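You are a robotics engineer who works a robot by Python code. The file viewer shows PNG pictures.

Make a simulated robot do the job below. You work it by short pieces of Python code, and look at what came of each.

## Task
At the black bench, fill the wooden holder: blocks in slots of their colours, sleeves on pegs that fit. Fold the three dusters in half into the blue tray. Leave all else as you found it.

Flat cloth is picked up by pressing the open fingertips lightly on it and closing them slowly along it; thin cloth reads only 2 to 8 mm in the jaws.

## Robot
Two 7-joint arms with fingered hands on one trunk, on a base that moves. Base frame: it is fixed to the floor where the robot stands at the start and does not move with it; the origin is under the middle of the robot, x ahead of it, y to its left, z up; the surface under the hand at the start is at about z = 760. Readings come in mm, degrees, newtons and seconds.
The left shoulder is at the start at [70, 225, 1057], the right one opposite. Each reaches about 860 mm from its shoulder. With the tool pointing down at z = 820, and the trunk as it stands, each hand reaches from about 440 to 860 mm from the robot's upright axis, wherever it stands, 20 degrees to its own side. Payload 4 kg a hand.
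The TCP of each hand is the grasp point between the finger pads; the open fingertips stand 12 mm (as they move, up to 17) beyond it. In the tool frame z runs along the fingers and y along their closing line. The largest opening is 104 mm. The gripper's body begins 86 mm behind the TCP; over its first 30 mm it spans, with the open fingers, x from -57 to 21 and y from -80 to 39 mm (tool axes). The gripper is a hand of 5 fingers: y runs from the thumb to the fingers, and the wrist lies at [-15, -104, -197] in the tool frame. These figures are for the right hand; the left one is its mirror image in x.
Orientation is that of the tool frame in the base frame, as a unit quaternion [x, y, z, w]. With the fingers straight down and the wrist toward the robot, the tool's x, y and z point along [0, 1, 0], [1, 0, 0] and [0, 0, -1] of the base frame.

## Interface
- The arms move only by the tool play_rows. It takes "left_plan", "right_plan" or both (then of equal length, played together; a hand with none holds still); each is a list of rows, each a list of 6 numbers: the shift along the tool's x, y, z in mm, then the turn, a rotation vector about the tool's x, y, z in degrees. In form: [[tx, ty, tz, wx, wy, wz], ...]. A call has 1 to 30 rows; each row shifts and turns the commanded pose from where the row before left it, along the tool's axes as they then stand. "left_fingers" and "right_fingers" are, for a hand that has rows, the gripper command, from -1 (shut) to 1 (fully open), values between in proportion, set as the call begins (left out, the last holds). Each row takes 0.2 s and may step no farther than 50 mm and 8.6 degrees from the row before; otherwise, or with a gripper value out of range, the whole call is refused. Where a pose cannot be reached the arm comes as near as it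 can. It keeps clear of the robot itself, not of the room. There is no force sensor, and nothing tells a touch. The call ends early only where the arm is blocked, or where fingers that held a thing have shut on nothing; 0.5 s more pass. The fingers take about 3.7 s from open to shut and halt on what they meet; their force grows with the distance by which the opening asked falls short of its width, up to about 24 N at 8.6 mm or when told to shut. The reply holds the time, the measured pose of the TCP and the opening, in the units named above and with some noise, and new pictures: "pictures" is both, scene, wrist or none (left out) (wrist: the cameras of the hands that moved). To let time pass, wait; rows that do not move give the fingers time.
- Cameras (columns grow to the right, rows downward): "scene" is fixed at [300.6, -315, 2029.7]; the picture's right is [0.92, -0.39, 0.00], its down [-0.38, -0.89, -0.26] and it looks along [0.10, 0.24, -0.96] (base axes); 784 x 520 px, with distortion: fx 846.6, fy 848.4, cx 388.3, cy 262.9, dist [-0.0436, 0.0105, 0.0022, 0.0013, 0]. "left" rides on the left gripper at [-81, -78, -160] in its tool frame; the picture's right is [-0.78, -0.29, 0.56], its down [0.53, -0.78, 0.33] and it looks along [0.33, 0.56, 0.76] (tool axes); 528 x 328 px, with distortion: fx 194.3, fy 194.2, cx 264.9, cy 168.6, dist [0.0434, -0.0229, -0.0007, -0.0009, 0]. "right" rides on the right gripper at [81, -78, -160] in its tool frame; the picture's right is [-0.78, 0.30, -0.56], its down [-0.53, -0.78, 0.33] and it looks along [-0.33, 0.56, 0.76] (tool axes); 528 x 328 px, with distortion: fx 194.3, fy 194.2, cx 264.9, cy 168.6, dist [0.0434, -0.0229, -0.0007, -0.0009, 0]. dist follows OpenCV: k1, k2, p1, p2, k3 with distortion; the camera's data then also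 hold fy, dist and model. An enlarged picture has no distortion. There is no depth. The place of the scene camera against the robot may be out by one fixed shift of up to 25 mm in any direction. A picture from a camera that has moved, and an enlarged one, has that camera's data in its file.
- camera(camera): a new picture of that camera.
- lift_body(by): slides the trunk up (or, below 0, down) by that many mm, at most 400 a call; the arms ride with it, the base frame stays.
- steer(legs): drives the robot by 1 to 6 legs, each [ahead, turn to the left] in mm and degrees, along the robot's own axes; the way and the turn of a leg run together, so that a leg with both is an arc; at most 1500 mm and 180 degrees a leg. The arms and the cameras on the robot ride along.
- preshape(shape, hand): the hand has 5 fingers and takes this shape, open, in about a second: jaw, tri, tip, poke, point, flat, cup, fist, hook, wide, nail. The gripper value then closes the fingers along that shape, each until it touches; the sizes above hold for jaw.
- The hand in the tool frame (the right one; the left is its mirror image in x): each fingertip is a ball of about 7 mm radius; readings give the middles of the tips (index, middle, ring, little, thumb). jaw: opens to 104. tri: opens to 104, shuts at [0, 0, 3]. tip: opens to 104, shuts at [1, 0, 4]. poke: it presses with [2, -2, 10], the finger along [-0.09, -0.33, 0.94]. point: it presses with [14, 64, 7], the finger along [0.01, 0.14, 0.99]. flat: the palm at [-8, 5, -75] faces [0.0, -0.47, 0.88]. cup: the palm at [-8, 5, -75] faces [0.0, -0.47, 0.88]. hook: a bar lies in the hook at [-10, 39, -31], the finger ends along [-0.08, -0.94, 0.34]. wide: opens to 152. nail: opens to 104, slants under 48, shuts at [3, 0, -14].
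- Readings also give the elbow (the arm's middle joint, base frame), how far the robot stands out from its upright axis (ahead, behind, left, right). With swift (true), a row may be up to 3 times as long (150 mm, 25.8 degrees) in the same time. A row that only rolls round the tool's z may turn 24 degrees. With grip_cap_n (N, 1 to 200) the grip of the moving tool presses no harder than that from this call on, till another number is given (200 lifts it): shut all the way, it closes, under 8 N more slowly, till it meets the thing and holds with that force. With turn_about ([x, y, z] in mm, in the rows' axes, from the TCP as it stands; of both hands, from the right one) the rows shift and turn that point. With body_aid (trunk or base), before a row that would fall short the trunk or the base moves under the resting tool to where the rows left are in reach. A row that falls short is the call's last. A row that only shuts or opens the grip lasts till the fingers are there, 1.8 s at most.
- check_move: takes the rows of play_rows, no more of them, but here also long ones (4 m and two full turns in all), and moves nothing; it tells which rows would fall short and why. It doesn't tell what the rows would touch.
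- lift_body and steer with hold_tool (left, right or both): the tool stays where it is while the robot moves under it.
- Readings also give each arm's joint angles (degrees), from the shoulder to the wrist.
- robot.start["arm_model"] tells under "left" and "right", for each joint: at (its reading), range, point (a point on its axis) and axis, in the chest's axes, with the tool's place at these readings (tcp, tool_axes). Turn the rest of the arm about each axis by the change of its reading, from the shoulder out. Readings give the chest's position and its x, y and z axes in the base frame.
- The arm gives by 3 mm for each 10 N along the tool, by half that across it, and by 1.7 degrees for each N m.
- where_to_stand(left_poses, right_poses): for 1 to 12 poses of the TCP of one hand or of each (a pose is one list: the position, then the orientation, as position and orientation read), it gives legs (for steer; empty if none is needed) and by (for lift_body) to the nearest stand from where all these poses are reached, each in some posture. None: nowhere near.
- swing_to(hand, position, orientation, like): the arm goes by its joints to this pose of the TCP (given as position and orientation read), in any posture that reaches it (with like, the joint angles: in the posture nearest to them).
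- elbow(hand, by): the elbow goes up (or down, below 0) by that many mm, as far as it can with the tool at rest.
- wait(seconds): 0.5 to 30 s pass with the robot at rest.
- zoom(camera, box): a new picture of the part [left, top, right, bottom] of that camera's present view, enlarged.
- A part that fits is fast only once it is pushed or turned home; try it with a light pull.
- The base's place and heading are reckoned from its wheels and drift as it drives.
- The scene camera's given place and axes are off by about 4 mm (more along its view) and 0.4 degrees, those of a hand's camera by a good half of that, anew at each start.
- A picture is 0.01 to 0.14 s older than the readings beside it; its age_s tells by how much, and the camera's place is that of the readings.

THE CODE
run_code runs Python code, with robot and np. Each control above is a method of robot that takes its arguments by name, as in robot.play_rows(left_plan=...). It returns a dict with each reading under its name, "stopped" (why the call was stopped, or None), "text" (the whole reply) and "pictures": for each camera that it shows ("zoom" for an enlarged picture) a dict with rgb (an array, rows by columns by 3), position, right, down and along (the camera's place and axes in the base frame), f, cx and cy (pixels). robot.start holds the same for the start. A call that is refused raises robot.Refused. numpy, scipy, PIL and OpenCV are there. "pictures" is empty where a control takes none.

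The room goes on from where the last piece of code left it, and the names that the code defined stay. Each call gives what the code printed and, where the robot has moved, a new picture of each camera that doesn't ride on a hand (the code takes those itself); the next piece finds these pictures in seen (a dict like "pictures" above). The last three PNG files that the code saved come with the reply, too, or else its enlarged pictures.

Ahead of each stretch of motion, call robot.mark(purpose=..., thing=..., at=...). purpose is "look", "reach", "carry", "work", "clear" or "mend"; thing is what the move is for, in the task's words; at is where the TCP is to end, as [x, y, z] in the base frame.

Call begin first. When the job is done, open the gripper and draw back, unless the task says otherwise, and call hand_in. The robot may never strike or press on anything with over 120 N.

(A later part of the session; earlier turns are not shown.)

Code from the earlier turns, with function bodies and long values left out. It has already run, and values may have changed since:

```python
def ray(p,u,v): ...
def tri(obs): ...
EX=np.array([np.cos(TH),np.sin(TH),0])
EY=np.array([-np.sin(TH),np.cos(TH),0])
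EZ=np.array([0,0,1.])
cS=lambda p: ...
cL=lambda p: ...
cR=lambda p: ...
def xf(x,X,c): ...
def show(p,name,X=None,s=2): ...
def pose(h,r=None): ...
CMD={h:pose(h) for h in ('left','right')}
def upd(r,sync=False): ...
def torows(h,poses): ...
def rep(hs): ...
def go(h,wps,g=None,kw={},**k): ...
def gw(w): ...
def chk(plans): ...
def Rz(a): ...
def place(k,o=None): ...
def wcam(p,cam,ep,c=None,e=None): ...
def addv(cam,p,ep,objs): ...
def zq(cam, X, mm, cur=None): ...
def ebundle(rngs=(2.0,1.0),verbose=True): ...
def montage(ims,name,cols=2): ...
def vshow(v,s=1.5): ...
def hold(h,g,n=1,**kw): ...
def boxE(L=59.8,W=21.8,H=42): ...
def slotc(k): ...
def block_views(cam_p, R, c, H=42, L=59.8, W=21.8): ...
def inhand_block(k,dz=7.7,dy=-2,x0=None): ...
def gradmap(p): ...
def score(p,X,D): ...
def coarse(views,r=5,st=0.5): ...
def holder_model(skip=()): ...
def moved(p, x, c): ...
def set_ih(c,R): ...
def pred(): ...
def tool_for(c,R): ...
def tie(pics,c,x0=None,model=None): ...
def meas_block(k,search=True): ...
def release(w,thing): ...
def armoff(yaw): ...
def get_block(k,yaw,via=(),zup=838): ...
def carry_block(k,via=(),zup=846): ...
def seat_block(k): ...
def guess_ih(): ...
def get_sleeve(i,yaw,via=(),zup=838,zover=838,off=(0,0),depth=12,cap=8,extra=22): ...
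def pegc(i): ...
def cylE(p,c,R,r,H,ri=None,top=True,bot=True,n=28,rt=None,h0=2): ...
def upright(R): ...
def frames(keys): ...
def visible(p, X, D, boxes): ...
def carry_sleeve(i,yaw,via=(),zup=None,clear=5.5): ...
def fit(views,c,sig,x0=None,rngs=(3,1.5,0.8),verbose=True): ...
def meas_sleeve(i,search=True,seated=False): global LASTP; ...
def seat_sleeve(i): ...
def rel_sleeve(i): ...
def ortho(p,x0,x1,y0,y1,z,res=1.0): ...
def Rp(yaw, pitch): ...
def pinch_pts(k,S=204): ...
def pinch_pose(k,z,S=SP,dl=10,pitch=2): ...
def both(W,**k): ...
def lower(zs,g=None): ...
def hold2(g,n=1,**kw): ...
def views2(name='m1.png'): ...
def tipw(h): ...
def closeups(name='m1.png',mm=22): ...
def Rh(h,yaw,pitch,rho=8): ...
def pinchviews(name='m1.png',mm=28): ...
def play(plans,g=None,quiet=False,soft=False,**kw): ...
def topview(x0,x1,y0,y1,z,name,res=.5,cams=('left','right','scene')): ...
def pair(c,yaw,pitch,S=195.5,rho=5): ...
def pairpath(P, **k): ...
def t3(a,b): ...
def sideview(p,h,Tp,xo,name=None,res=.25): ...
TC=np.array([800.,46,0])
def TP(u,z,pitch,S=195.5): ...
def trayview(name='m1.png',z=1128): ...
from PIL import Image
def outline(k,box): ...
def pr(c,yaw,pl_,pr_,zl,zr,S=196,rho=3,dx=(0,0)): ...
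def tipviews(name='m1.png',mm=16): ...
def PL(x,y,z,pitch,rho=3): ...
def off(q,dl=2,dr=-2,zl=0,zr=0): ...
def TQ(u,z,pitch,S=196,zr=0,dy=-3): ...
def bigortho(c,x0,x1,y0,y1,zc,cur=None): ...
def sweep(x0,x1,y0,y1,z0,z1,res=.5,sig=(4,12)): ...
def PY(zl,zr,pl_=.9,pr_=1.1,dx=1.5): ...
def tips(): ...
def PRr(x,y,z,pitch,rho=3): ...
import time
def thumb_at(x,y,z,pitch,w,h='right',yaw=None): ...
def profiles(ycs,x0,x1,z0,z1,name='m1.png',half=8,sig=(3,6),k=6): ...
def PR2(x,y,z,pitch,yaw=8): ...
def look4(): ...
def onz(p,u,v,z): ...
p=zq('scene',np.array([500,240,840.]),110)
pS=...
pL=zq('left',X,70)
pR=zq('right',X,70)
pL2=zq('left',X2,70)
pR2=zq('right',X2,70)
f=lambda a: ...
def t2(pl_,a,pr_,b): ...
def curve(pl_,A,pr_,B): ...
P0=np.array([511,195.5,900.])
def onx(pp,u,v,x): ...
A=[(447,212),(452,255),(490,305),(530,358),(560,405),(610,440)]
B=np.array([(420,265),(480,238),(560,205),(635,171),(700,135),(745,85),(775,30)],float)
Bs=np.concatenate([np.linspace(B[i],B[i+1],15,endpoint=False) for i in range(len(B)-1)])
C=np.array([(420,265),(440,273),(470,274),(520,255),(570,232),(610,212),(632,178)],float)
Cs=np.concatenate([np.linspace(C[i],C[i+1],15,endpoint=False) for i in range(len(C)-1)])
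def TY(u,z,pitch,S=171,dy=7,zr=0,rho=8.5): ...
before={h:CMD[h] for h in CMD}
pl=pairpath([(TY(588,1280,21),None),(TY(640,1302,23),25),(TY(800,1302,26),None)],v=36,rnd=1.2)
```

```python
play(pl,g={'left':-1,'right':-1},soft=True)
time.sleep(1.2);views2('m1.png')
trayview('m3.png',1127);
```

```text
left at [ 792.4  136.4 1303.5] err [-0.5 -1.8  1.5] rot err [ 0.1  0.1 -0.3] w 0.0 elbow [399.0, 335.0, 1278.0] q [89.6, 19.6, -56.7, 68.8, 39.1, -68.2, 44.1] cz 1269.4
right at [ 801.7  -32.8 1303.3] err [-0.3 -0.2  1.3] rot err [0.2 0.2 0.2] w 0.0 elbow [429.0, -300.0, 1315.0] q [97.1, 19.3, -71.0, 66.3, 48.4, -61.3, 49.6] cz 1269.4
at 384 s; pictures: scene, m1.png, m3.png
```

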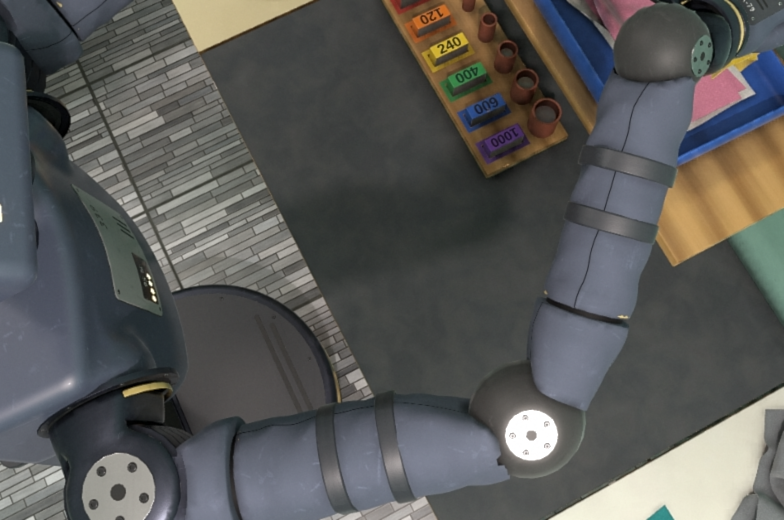

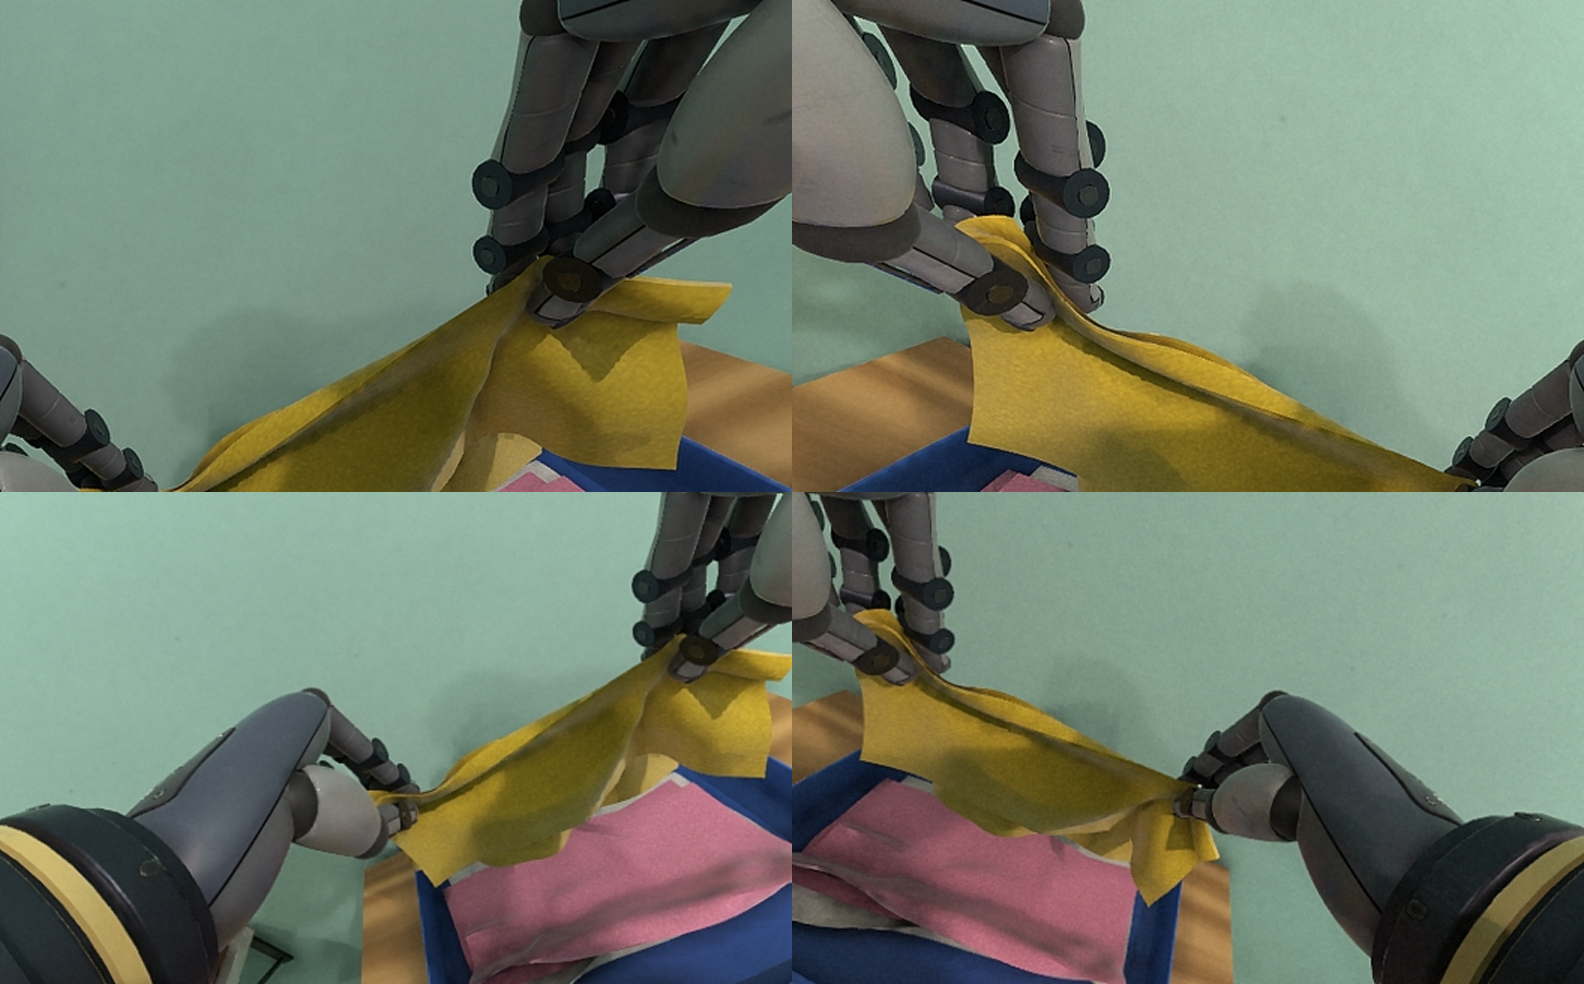

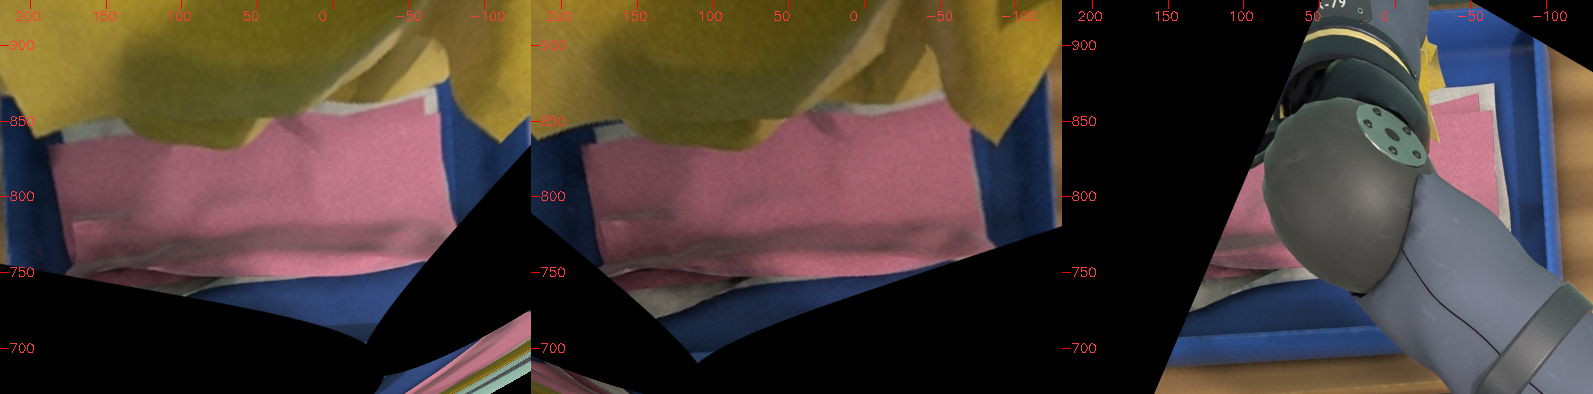

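```python
cl=cL(robot.camera(camera='left')['pictures']['left']);cr=cR(robot.camera(camera='right')['pictures']['right'])
for nm,pp,uv in (('shelf back left',cl,(366,868-492)),('shelf back right',cr,(1227-792,868-492))):
    print(nm,[round(float(onz(pp,f(uv[0]),f(uv[1]),z)@EX)) for z in (1112,1118)])
DY=12
plA=pairpath([(TY(856,1292,29,170,DY),22),(TY(876,1266,29,170,DY),12),(TY(885,1248,30,170,DY),8)],v=22,rnd=.9)
print([(int(a[0]@EX),int(a[0][2])) for a in plA['left']])
chk(plA)
def ext(q):
    out=[]
    for h in q:
        p_,R=q[h];sx=1 if h=='right' else -1
        pts=np.array([[6*sx,14,8],[-11*sx,16,8],[-11*sx,41,-45],[-11*sx,41,-80]])@R.T+p_;out.append((pts@EX).round(0).tolist())
    return out
print(ext(TY(885,1248,30,170,DY)))
```

```text
shelf back left [933, 928]
shelf back right [931, 926]
[(808, 1300), (823, 1298), (843, 1294), (858, 1288), (866, 1279), (873, 1270), (878, 1262), (882, 1255), (884, 1250), (886, 1248)]
every row is in reach
left fingertips at the last pose, as now bent (base frame): [[881.0, 141.0, 1249.0], [884.0, 159.0, 1250.0], [876.0, 175.0, 1246.0], [872.0, 192.0, 1255.0], [870.0, 149.0, 1243.0]]
right fingertips at the last pose, as now bent (base frame): [[896.0, -15.0, 1250.0], [895.0, -32.0, 1246.0], [891.0, -48.0, 1245.0], [888.0, -65.0, 1254.0], [886.0, -21.0, 1244.0]]
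[[902.0, 905.0, 900.0, 883.0], [898.0, 901.0, 896.0, 879.0]]
at 384 s; pictures: scene
```

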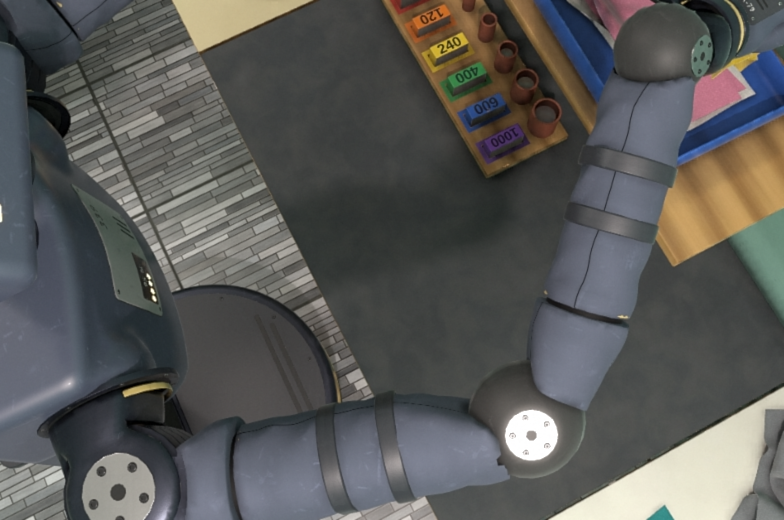

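```python
robot.mark(purpose='carry',thing='yellow duster',at=TY(885,1248,30,170,DY)['right'][0].round().tolist())
play(plA,g={'left':-1,'right':-1},soft=True)
time.sleep(1)
X=TC+EX*(885-802)+EZ*1150
pL=zq('left',X-EY*45,75);pR=zq('right',X+EY*45,75);pL2=zq('left',X+EY*60,60);pR2=zq('right',X-EY*60,60)
montage([np.clip((show(p_,None,None,1.5)/255.)**.65*255,0,255).astype(np.uint8) for p_ in (pL,pR,pL2,pR2)],'m1.png')
```

```text
left at [ 876.8  147.3 1249.8] err [-0.5 -1.9  1.8] rot err [ 0.3  0.  -0.3] w 0.0 elbow [413.0, 287.0, 1270.0] q [88.0, 11.1, -58.8, 44.1, 37.1, -47.2, 36.7] cz 1270.8
right at [ 886.5  -20.2 1248.4] err [0.1 0.4 0.4] rot err [-0.1  0.3  0.1] w 0.0 elbow [440.0, -227.0, 1293.0] q [92.7, 6.5, -70.5, 37.9, 46.4, -42.3, 39.0] cz 1270.8
at 386 s; pictures: scene, m1.png
```

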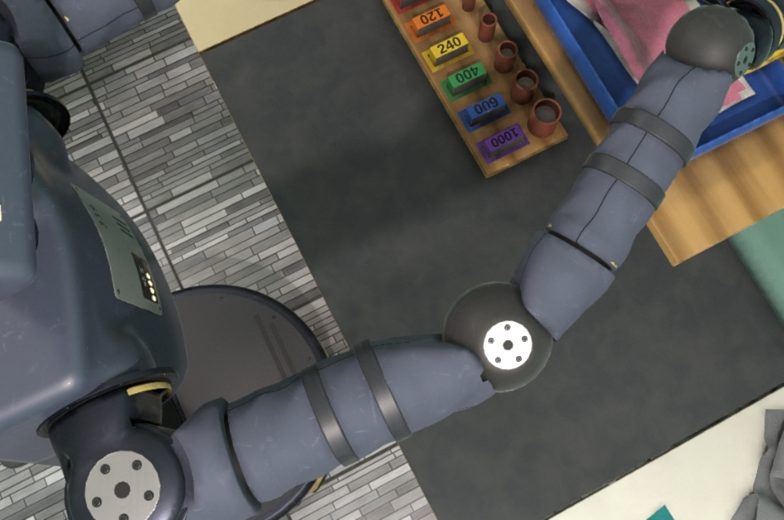

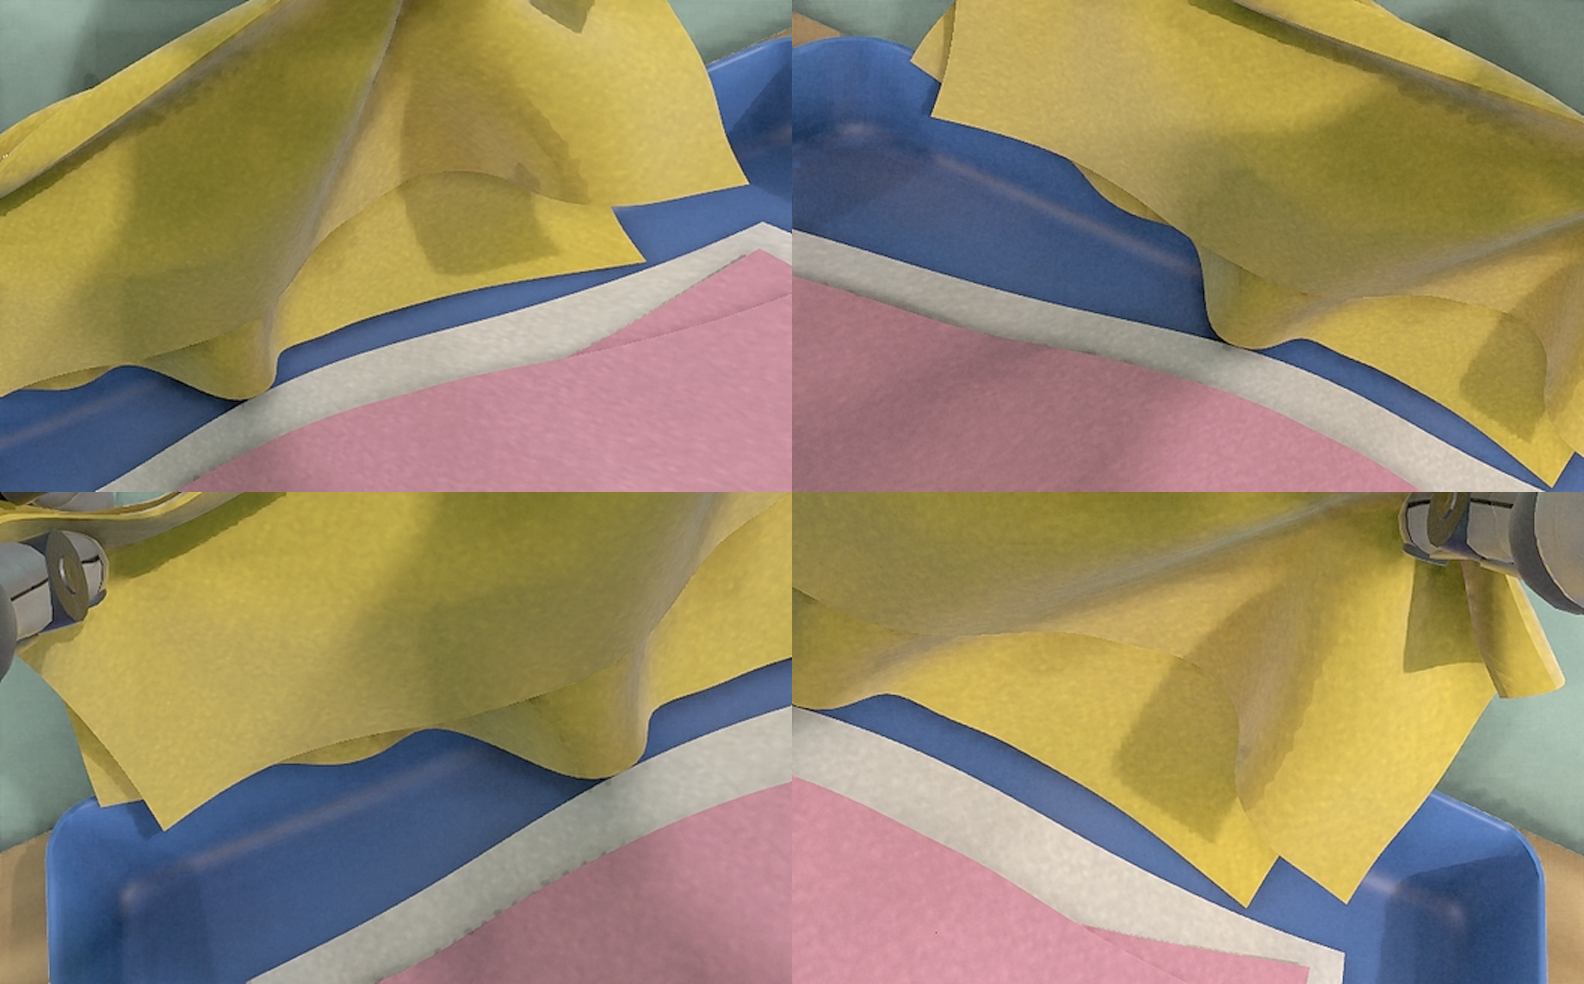

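```python
def b(X): return [round(float(X@EX)),round(float(X[1])),round(float(X[2]))]
for nm,a in (('right near',t2(pL,(749,184),pR2,(555,412))),('right far',t2(pL,(645,262),pR2,(455,415))),('left near',t2(pL2,(164,339),pR,(139,117))),('left far',t2(pL2,(100,314),pR,(119,62))),('bulge',t2(pL,(245,400),pR,(460,348)))):
    print(nm,b(a[0]),a[1])
print(b(pose('left')[0]),b(pose('right')[0]))
```

```text
right near [857, -54, 1158] [0.2, 0.2]
right far [871, -43, 1119] [0.3, 0.3]
left near [889, 178, 1147] [0.3, 0.3]
left far [898, 193, 1153] [0.1, 0.1]
bulge [894, 74, 1091] [1.0, 1.0]
[886, 147, 1250] [882, -20, 1248]
at 386 s; pictures: none, as the robot has not moved
```

```python
robot.mark(purpose='carry',thing='yellow duster',at=TY(736,1292,24,170,DY)['right'][0].round().tolist())
plB=pairpath([(TY(862,1294,29,170,DY),14),(TY(780,1300,25,170,DY),20),(TY(736,1292,24,170,DY),14)],v=20,rnd=1.2)
print([(int(a[0]@EX),int(a[0][2])) for a in plB['left']])
r=chk(plB)
if 'every row is in reach' in r['text']:
    play(plB,g={'left':-1,'right':-1},soft=True)
    time.sleep(1.5)
    X=TC+EX*(742-802)+EZ*1185
    pL=zq('left',X-EY*45,80);pR=zq('right',X+EY*45,80);pL2=zq('left',X+EY*60,65);pR2=zq('right',X-EY*60,65)
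    montage([np.clip((show(p_,None,None,1.5)/255.)**.65*255,0,255).astype(np.uint8) for p_ in (pL,pR,pL2,pR2)],'m1.png')
    plC=pairpath([(TY(762,1248,24,170,DY),9),(TY(800,1215,24,170,DY),11),(TY(826,1180,24,170,DY),11),(TY(836,1152,24,170,DY),9)],rnd=.8);chk(plC)
```

```text
[(884, 1252), (879, 1261), (873, 1273), (866, 1284), (853, 1292), (836, 1295), (817, 1297), (797, 1298), (780, 1298), (765, 1297), (751, 1294), (741, 1292), (737, 1292)]
every row is in reach
left fingertips at the last pose, as now bent (base frame): [[733.0, 131.0, 1292.0], [735.0, 148.0, 1293.0], [727.0, 164.0, 1289.0], [724.0, 181.0, 1299.0], [721.0, 138.0, 1288.0]]
right fingertips at the last pose, as now bent (base frame): [[748.0, -27.0, 1293.0], [746.0, -44.0, 1289.0], [742.0, -60.0, 1289.0], [740.0, -77.0, 1298.0], [737.0, -33.0, 1288.0]]
left at [ 728.3  136.8 1293.7] err [-0.4 -1.   1.7] rot err [ 0.3 -0.3 -0.2] w 0.0 elbow [384.0, 372.0, 1264.0] q [86.6, 26.6, -56.2, 87.0, 39.5, -77.8, 51.4] cz 1271.0
right at [ 738.3  -32.2 1292.5] err [ 0.5 -0.2  0.5] rot err [-0.1  0.   0.1] w 0.0 elbow [421.0, -335.0, 1306.0] q [95.3, 25.5, -69.9, 84.2, 46.6, -70.8, 57.9] cz 1271.0
every row is in reach
left fingertips at the last pose, as now bent (base frame): [[833.0, 138.0, 1152.0], [835.0, 155.0, 1153.0], [827.0, 172.0, 1149.0], [824.0, 188.0, 1159.0], [821.0, 145.0, 1148.0]]
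right fingertips at the last pose, as now bent (base frame): [[847.0, -19.0, 1153.0], [846.0, -36.0, 1149.0], [841.0, -52.0, 1149.0], [840.0, -69.0, 1158.0], [837.0, -25.0, 1148.0]]
at 390 s; pictures: scene, m1.png
```

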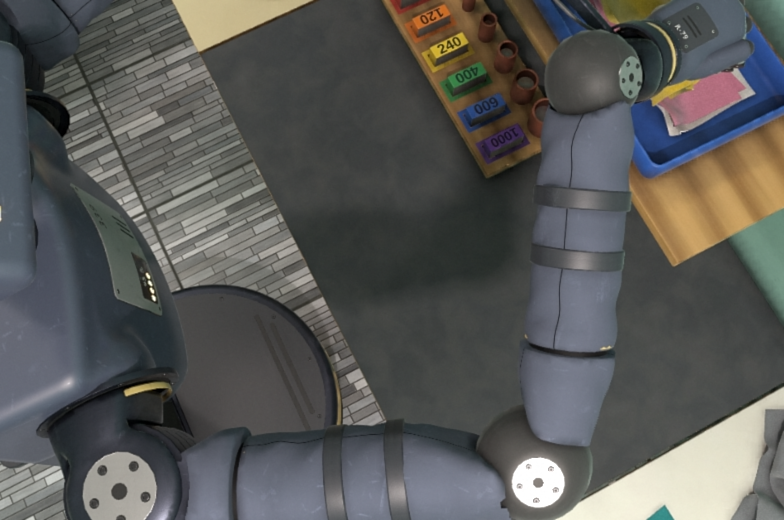

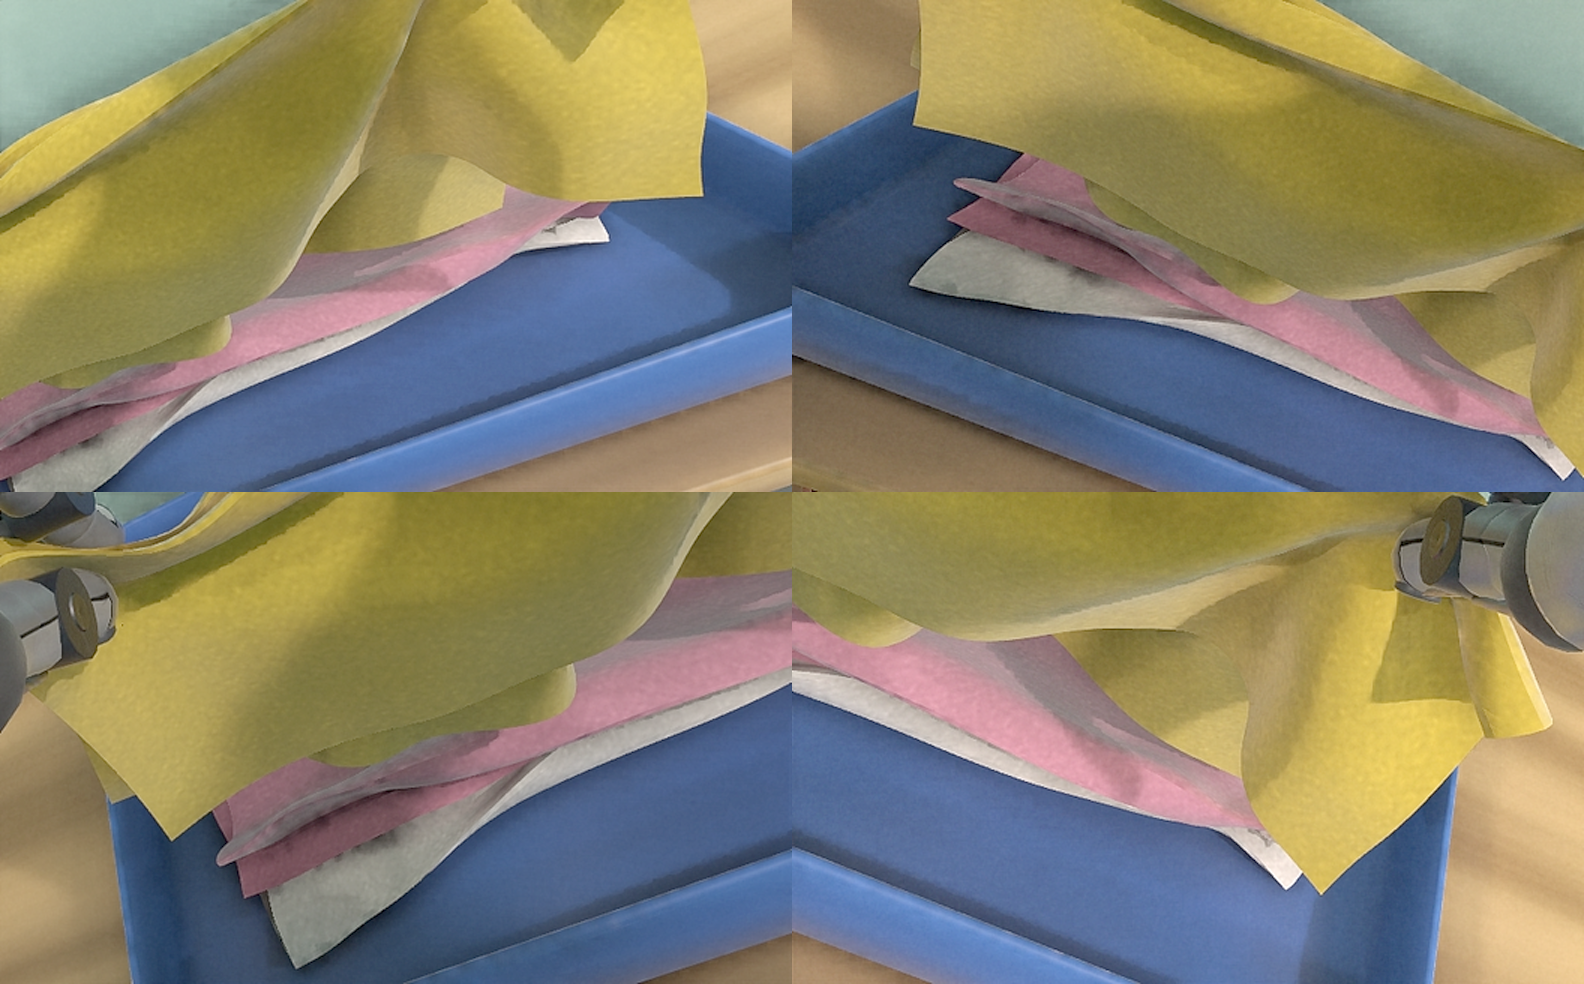

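```python
for nm,a in (('right near',t2(pL,(703,196),pR2,(530,402))),('left near',t2(pL2,(174,349),pR,(122,125))),('left far',t2(pL2,(111,311),pR,(119,65))),('pink left top',t2(pL2,(220,372),pR,(163,182))),('pink left low',t2(pL2,(246,406),pR,(155,218))),('white left',t2(pL2,(296,476),pR,(117,285))),('white right',t2(pL,(609,240),pR2,(498,397))),('far bulge',t2(pL2,(565,220),pR,(488,303)))):
    print(nm,b(a[0]),a[1])
print('far right corner',[b(onz(cL(pL),f(503),f(207),z)) for z in (1165,1172,1180)])
profiles([-40,0,50,110],700,800,1115,1215,half=8,k=4)
```

```text
right near [711, -63, 1198] [0.2, 0.2]
left near [736, 165, 1191] [0.3, 0.3]
left far [752, 181, 1194] [0.0, 0.0]
pink left top [753, 171, 1143] [0.3, 0.3]
pink left low [750, 171, 1126] [0.4, 0.4]
white left [729, 162, 1118] [0.0, 0.0]
white right [753, -80, 1115] [0.3, 0.3]
far bulge [756, 60, 1145] [2.0, 2.0]
far right corner [[750, -42, 1165], [746, -39, 1172], [741, -36, 1180]]
at 390 s; pictures: m1.png
```

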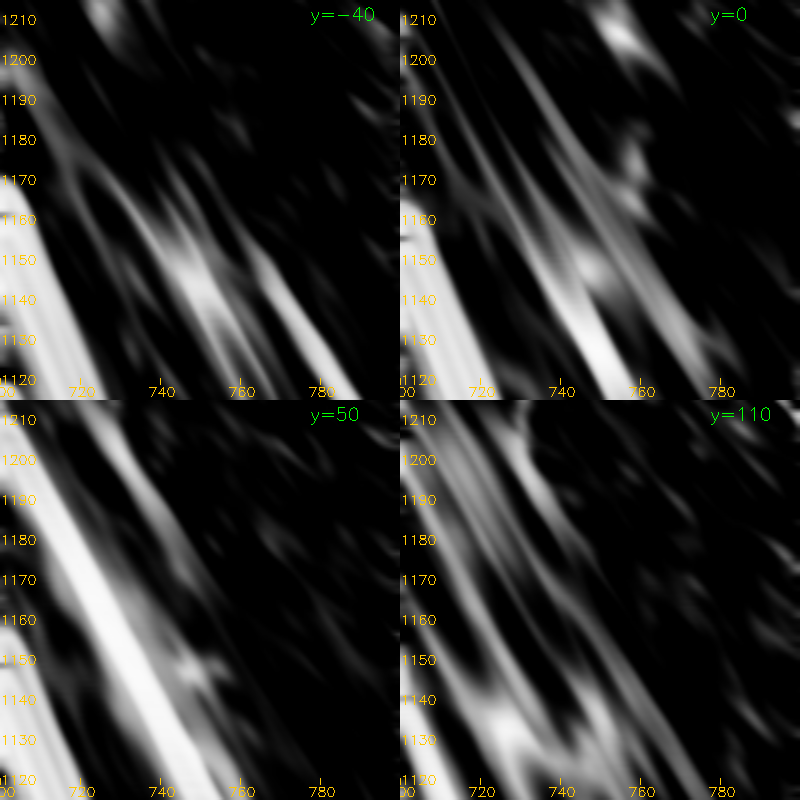

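```python
robot.mark(purpose='work',thing='yellow duster',at=TY(836,1152,24,170,DY)['right'][0].round().tolist())
plC=pairpath([(TY(726,1270,24,170,DY),8),(TY(750,1256,24,170,DY),8),(TY(768,1240,24,170,DY),8)],rnd=.5)
print([(int(a[0]@EX),int(a[0][2])) for a in plC['right']])
play(plC,g={'left':-1,'right':-1},soft=True)
time.sleep(.8)
X=TC+EX*(755-802)+EZ*1160
pL=zq('left',X-EY*55,65);pR=zq('right',X+EY*55,65);pL2=zq('left',X+EY*60,55);pR2=zq('right',X-EY*65,55)
montage([np.clip((show(p_,None,None,1.5)/255.)**.65*255,0,255).astype(np.uint8) for p_ in (pL,pR,pL2,pR2)],'m1.png')
pS=zq('scene',TC+EX*(770-802)-EY*110+EZ*1150,60);show(pS,'m2.png',None,1.3);
```

```text
[(732, 1289), (729, 1284), (726, 1277), (724, 1271), (728, 1266), (735, 1263), (741, 1259), (747, 1255), (753, 1250), (759, 1245), (763, 1241), (765, 1240)]
left at [ 760.4  138.8 1241.3] err [-0.3 -1.5  1.3] rot err [ 0.4 -0.2 -0.2] w 0.0 elbow [385.0, 367.0, 1241.0] q [82.3, 25.7, -58.7, 82.2, 36.3, -70.0, 51.3] cz 1271.2
right at [ 769.6  -29.6 1240.9] err [-0.1 -0.1  0.9] rot err [-0.2  0.1  0.1] w 0.0 elbow [425.0, -327.0, 1284.0] q [91.3, 24.1, -73.2, 79.2, 43.3, -63.6, 58.4] cz 1271.2
at 393 s; pictures: scene, m1.png, m2.png
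```

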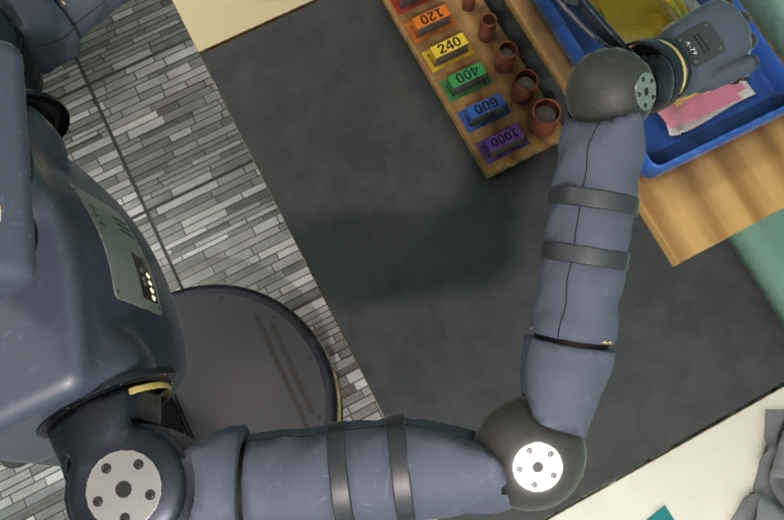

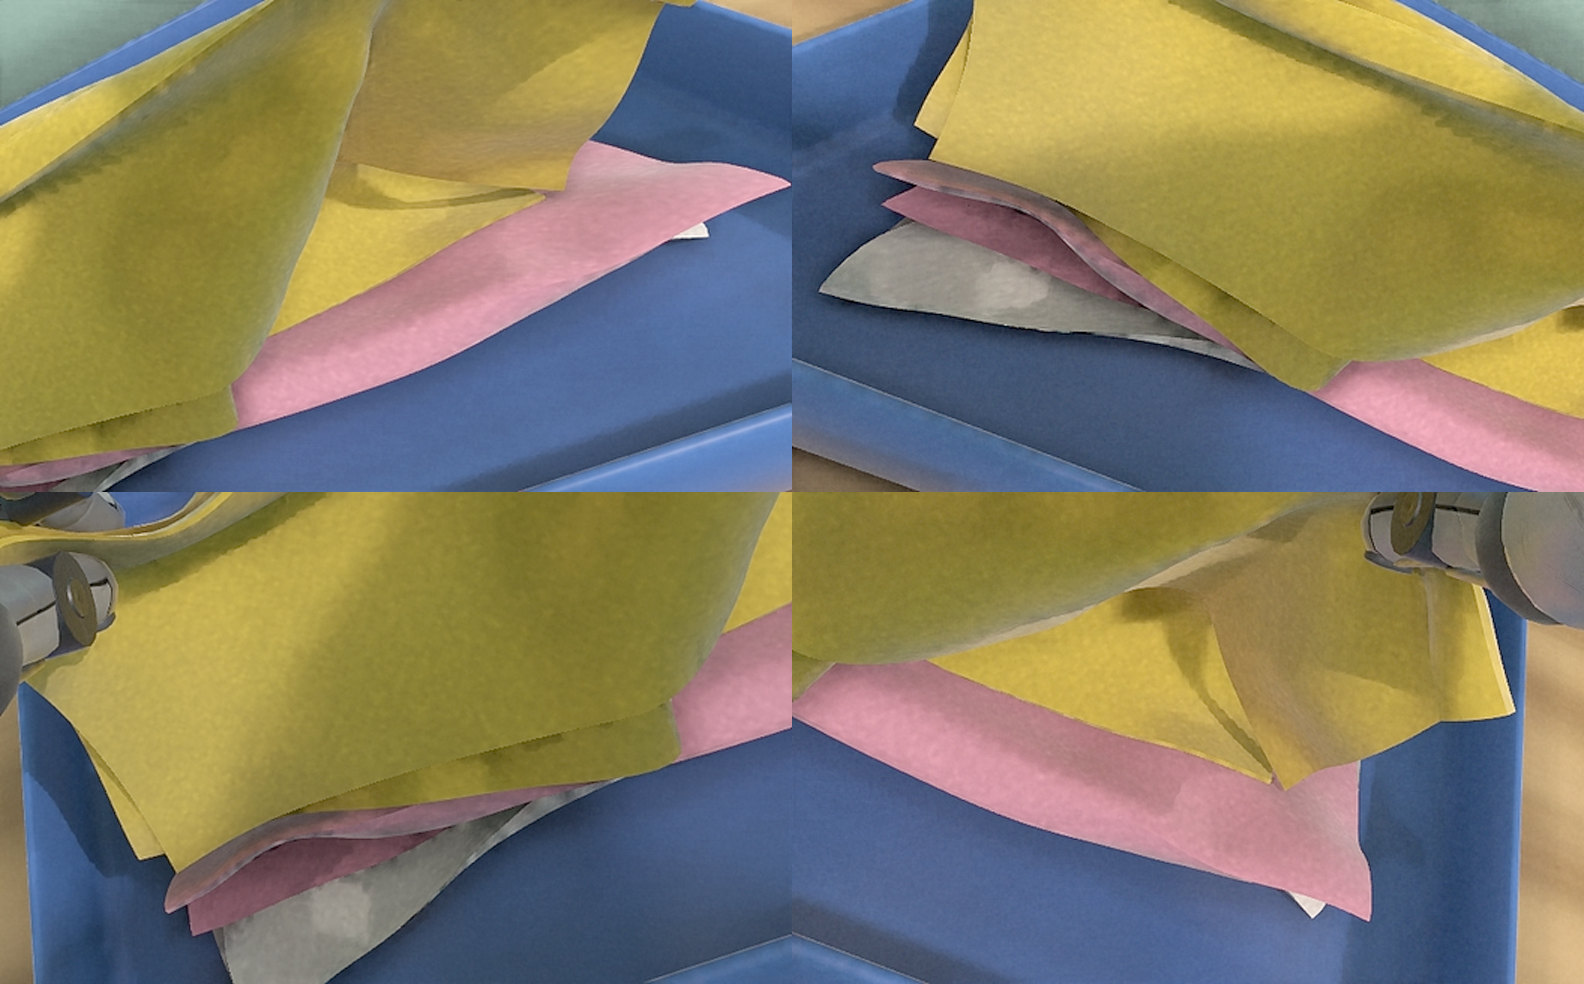

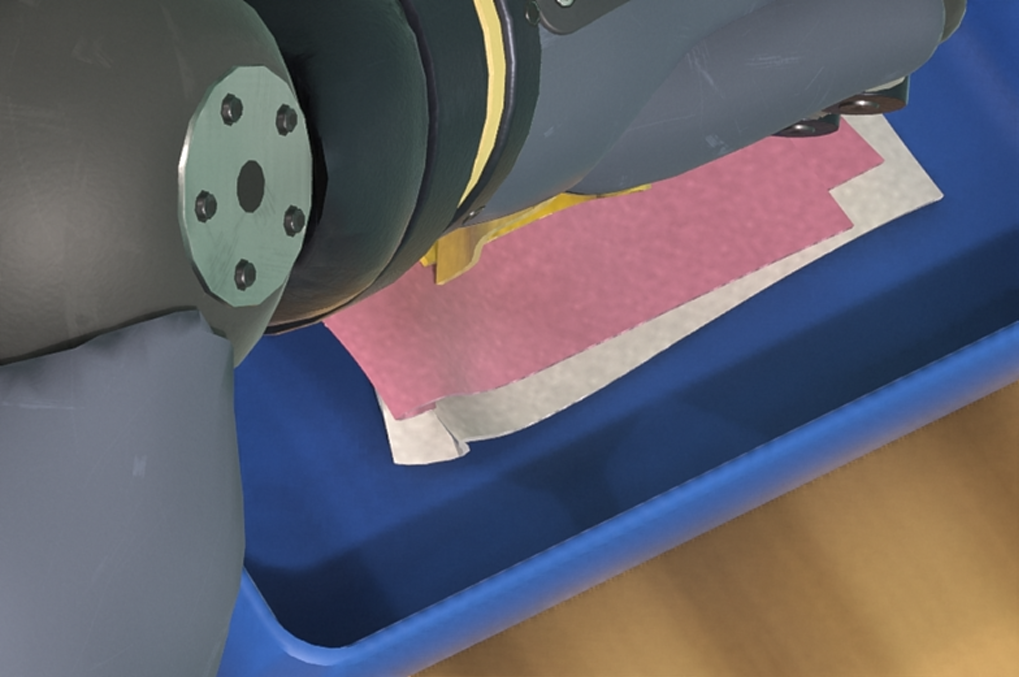

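```python
for nm,a in (('right near',t2(pL,(566,191),pR2,(493,298))),('right far',t2(pL,(543,195),pR2,(480,290))),('left far',t2(pL2,(138,368),pR,(123,125))),('left near~',t2(pL2,(180,380),pR,(138,158))),('pink right',t2(pL,(790,183),pR2,(578,428))),('pink left top',t2(pL2,(167,418),pR,(82,166)))):
    print(nm,b(a[0]),a[1])
print(b(pose('left')[0]),b(pose('right')[0]))
cl=cL(robot.camera(camera='left')['pictures']['left']);cr=cR(robot.camera(camera='right')['pictures']['right'])
montage([show(cl,None,None,1.5),show(cr,None,None,1.5)],'m1.png')
```

```text
right near [763, -54, 1143] [0.2, 0.2]
right far [767, -51, 1139] [0.2, 0.2]
left far [764, 177, 1141] [0.1, 0.1]
left near~ [756, 166, 1142] [0.2, 0.2]
pink right [737, -79, 1152] [0.0, 0.0]
pink left top [749, 170, 1143] [0.2, 0.2]
[769, 139, 1241] [765, -30, 1241]
at 393 s; pictures: m1.png
```

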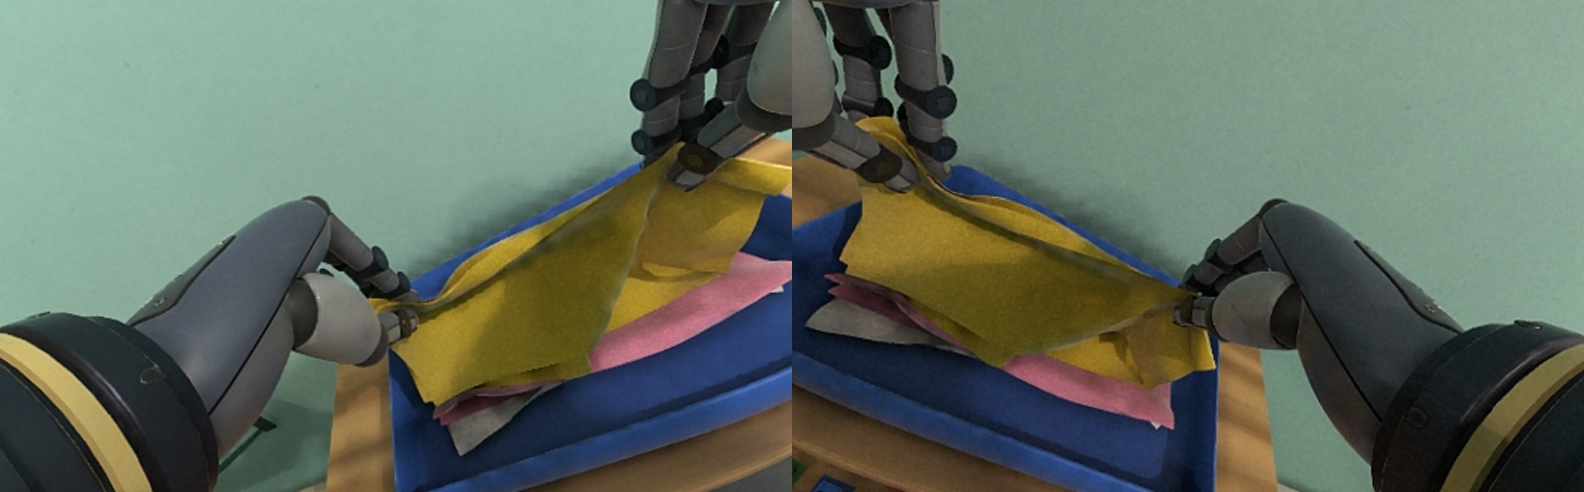

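```python
plD=pairpath([(TY(800,1225,23,170,DY),11),(TY(828,1202,23,170,DY),11),(TY(845,1175,22,170,DY),10),(TY(849,1153,22,170,DY),8)],rnd=.9)
print([(int(a[0]@EX),int(a[0][2])) for a in plD['right']])
r=chk(plD)
if 'every row is in reach' in r['text']:
    play(plD,g={'left':-1,'right':-1},soft=True)
    time.sleep(.8);views2('m1.png');trayview('m3.png',1135)
```

```text
[(768, 1238), (775, 1235), (784, 1230), (793, 1226), (802, 1220), (810, 1213), (818, 1207), (825, 1199), (831, 1192), (836, 1184), (840, 1176), (843, 1168), (844, 1160), (845, 1155), (846, 1153)]
every row is in reach
left fingertips at the last pose, as now bent (base frame): [[846.0, 139.0, 1153.0], [848.0, 157.0, 1154.0], [840.0, 173.0, 1151.0], [837.0, 190.0, 1160.0], [834.0, 147.0, 1149.0]]
right fingertips at the last pose, as now bent (base frame): [[860.0, -18.0, 1153.0], [859.0, -35.0, 1150.0], [854.0, -51.0, 1150.0], [853.0, -68.0, 1160.0], [850.0, -24.0, 1149.0]]
left at [ 841.7  145.2 1154.4] err [ 0.3 -1.3  1.4] rot err [ 0.  -0.2 -0.4] w 0.0 elbow [402.0, 315.0, 1218.0] q [78.7, 16.0, -59.5, 56.1, 35.4, -52.8, 42.3] cz 1271.2
right at [ 851.   -23.4 1153.7] err [ 0.5 -0.1  0.7] rot err [0.1 0.2 0.2] w 0.0 elbow [438.0, -263.0, 1249.0] q [85.1, 12.8, -73.2, 51.6, 44.1, -47.6, 47.1] cz 1271.2
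at 397 s; pictures: scene, m1.png, m3.png
```

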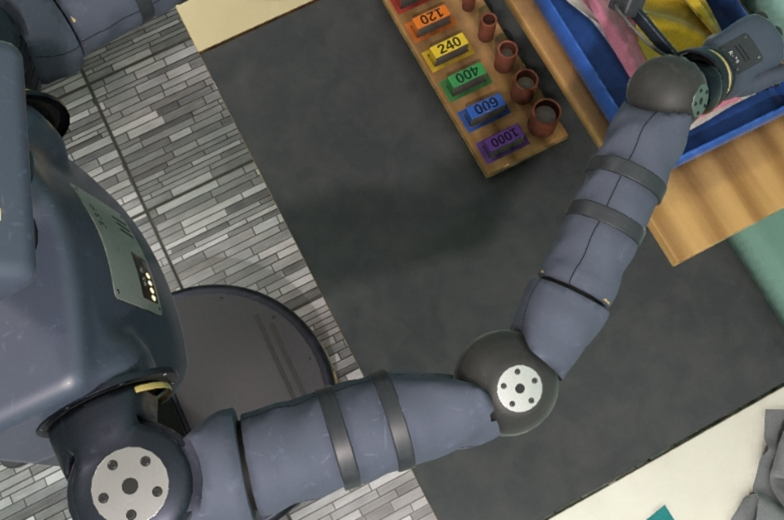

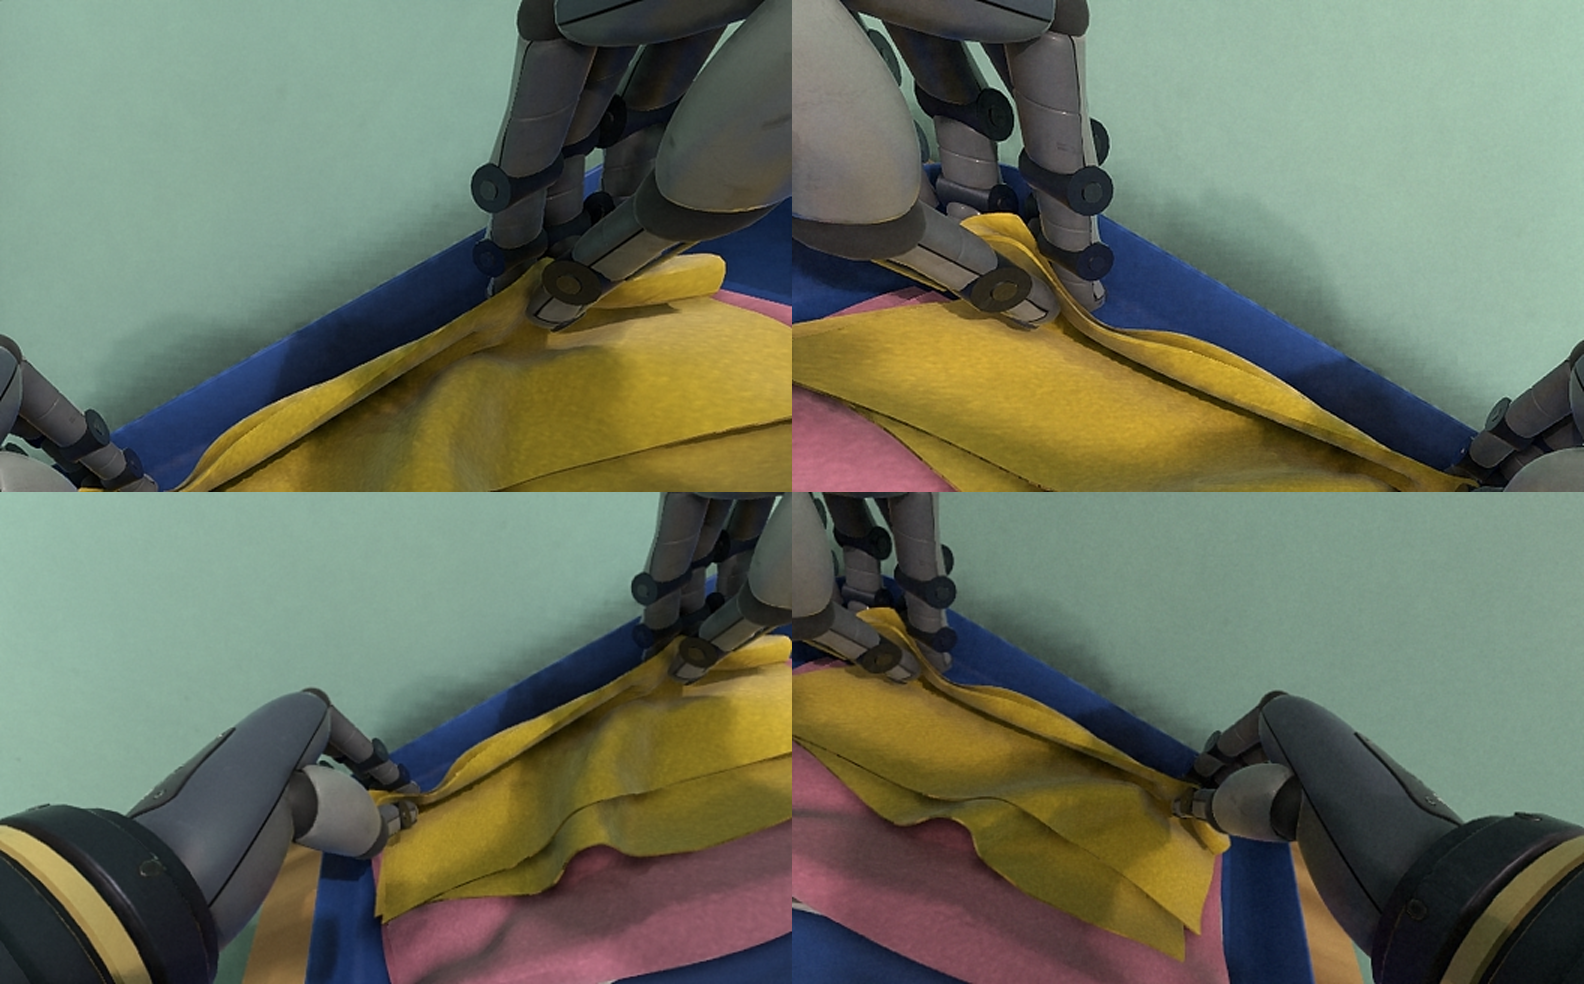

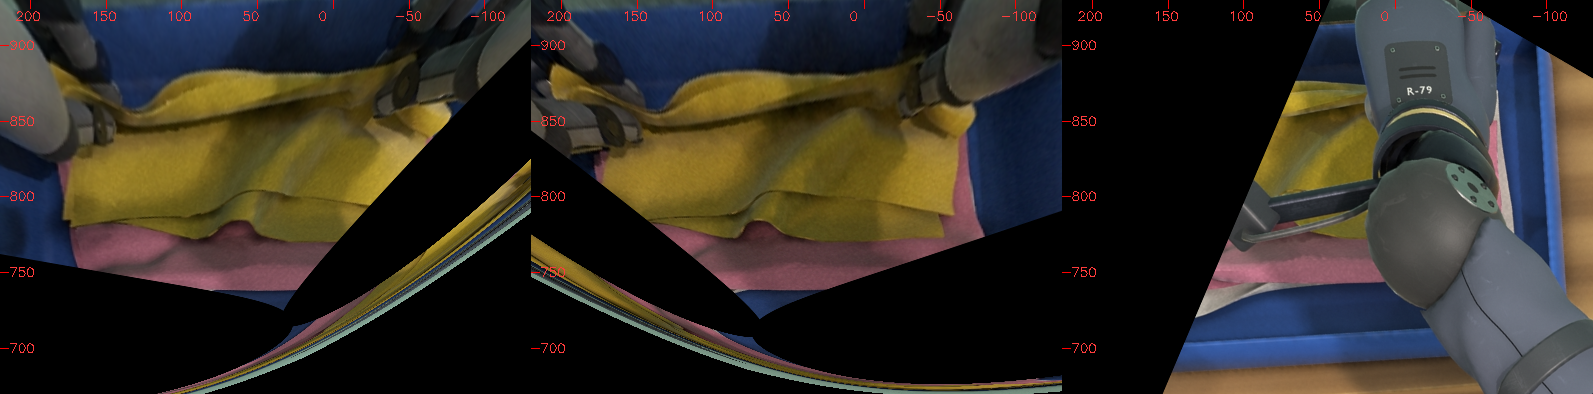

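```python
def seq(qs): return {h:[q[h] for q in qs] for h in('left','right')}
play(seq([TY(848,1150,22,170,DY),TY(846,1147,22,170,DY),TY(844.5,1145.5,22,170,DY)]),g={'left':-1,'right':-1},soft=True,quiet=True)
robot.mark(purpose='clear',thing='yellow duster',at=TY(815,1235,22,182,DY)['right'][0].round().tolist())
rel=seq([TY(844.5+d,1145.5+e,22,170,DY) for d,e in((1,.5),(3,1),(6,2),(10,4),(14,8),(18,13),(21,19))]+[TY(866,1175,22,171,DY),TY(863,1189,22,173,DY),TY(853,1205,22,176,DY),TY(837,1221,22,179,DY),TY(822,1231,22,181,DY),TY(815,1235,22,182,DY)])
r=chk(rel)
if 'every row is in reach' in r['text']:
    play(rel,g={'left':gw(24),'right':gw(24)},soft=True)
    time.sleep(1);views2('m1.png');trayview('m3.png',1135)
```

```text
every row is in reach
left fingertips at the last pose, as now bent (base frame): [[811.0, 143.0, 1235.0], [814.0, 160.0, 1236.0], [805.0, 176.0, 1233.0], [802.0, 193.0, 1242.0], [799.0, 150.0, 1231.0]]
right fingertips at the last pose, as now bent (base frame): [[827.0, -27.0, 1235.0], [825.0, -44.0, 1232.0], [821.0, -60.0, 1232.0], [820.0, -77.0, 1242.0], [816.0, -33.0, 1231.0]]
left at [ 806.8  148.6 1236.9] err [-0.3 -1.2  1.9] rot err [ 0.1 -0.3 -0.4] w 23.8 elbow [398.0, 338.0, 1251.0] q [84.8, 20.2, -58.1, 66.1, 39.5, -64.0, 43.2] cz 1268.7
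right at [ 817.1  -32.3 1236.4] err [ 0.1 -0.4  1.4] rot err [ 0.1 -0.1  0.1] w 27.6 elbow [433.0, -293.0, 1290.0] q [92.7, 18.1, -73.5, 62.5, 48.8, -57.4, 49.2] cz 1268.7
at 400 s; pictures: scene, m1.png, m3.png
```

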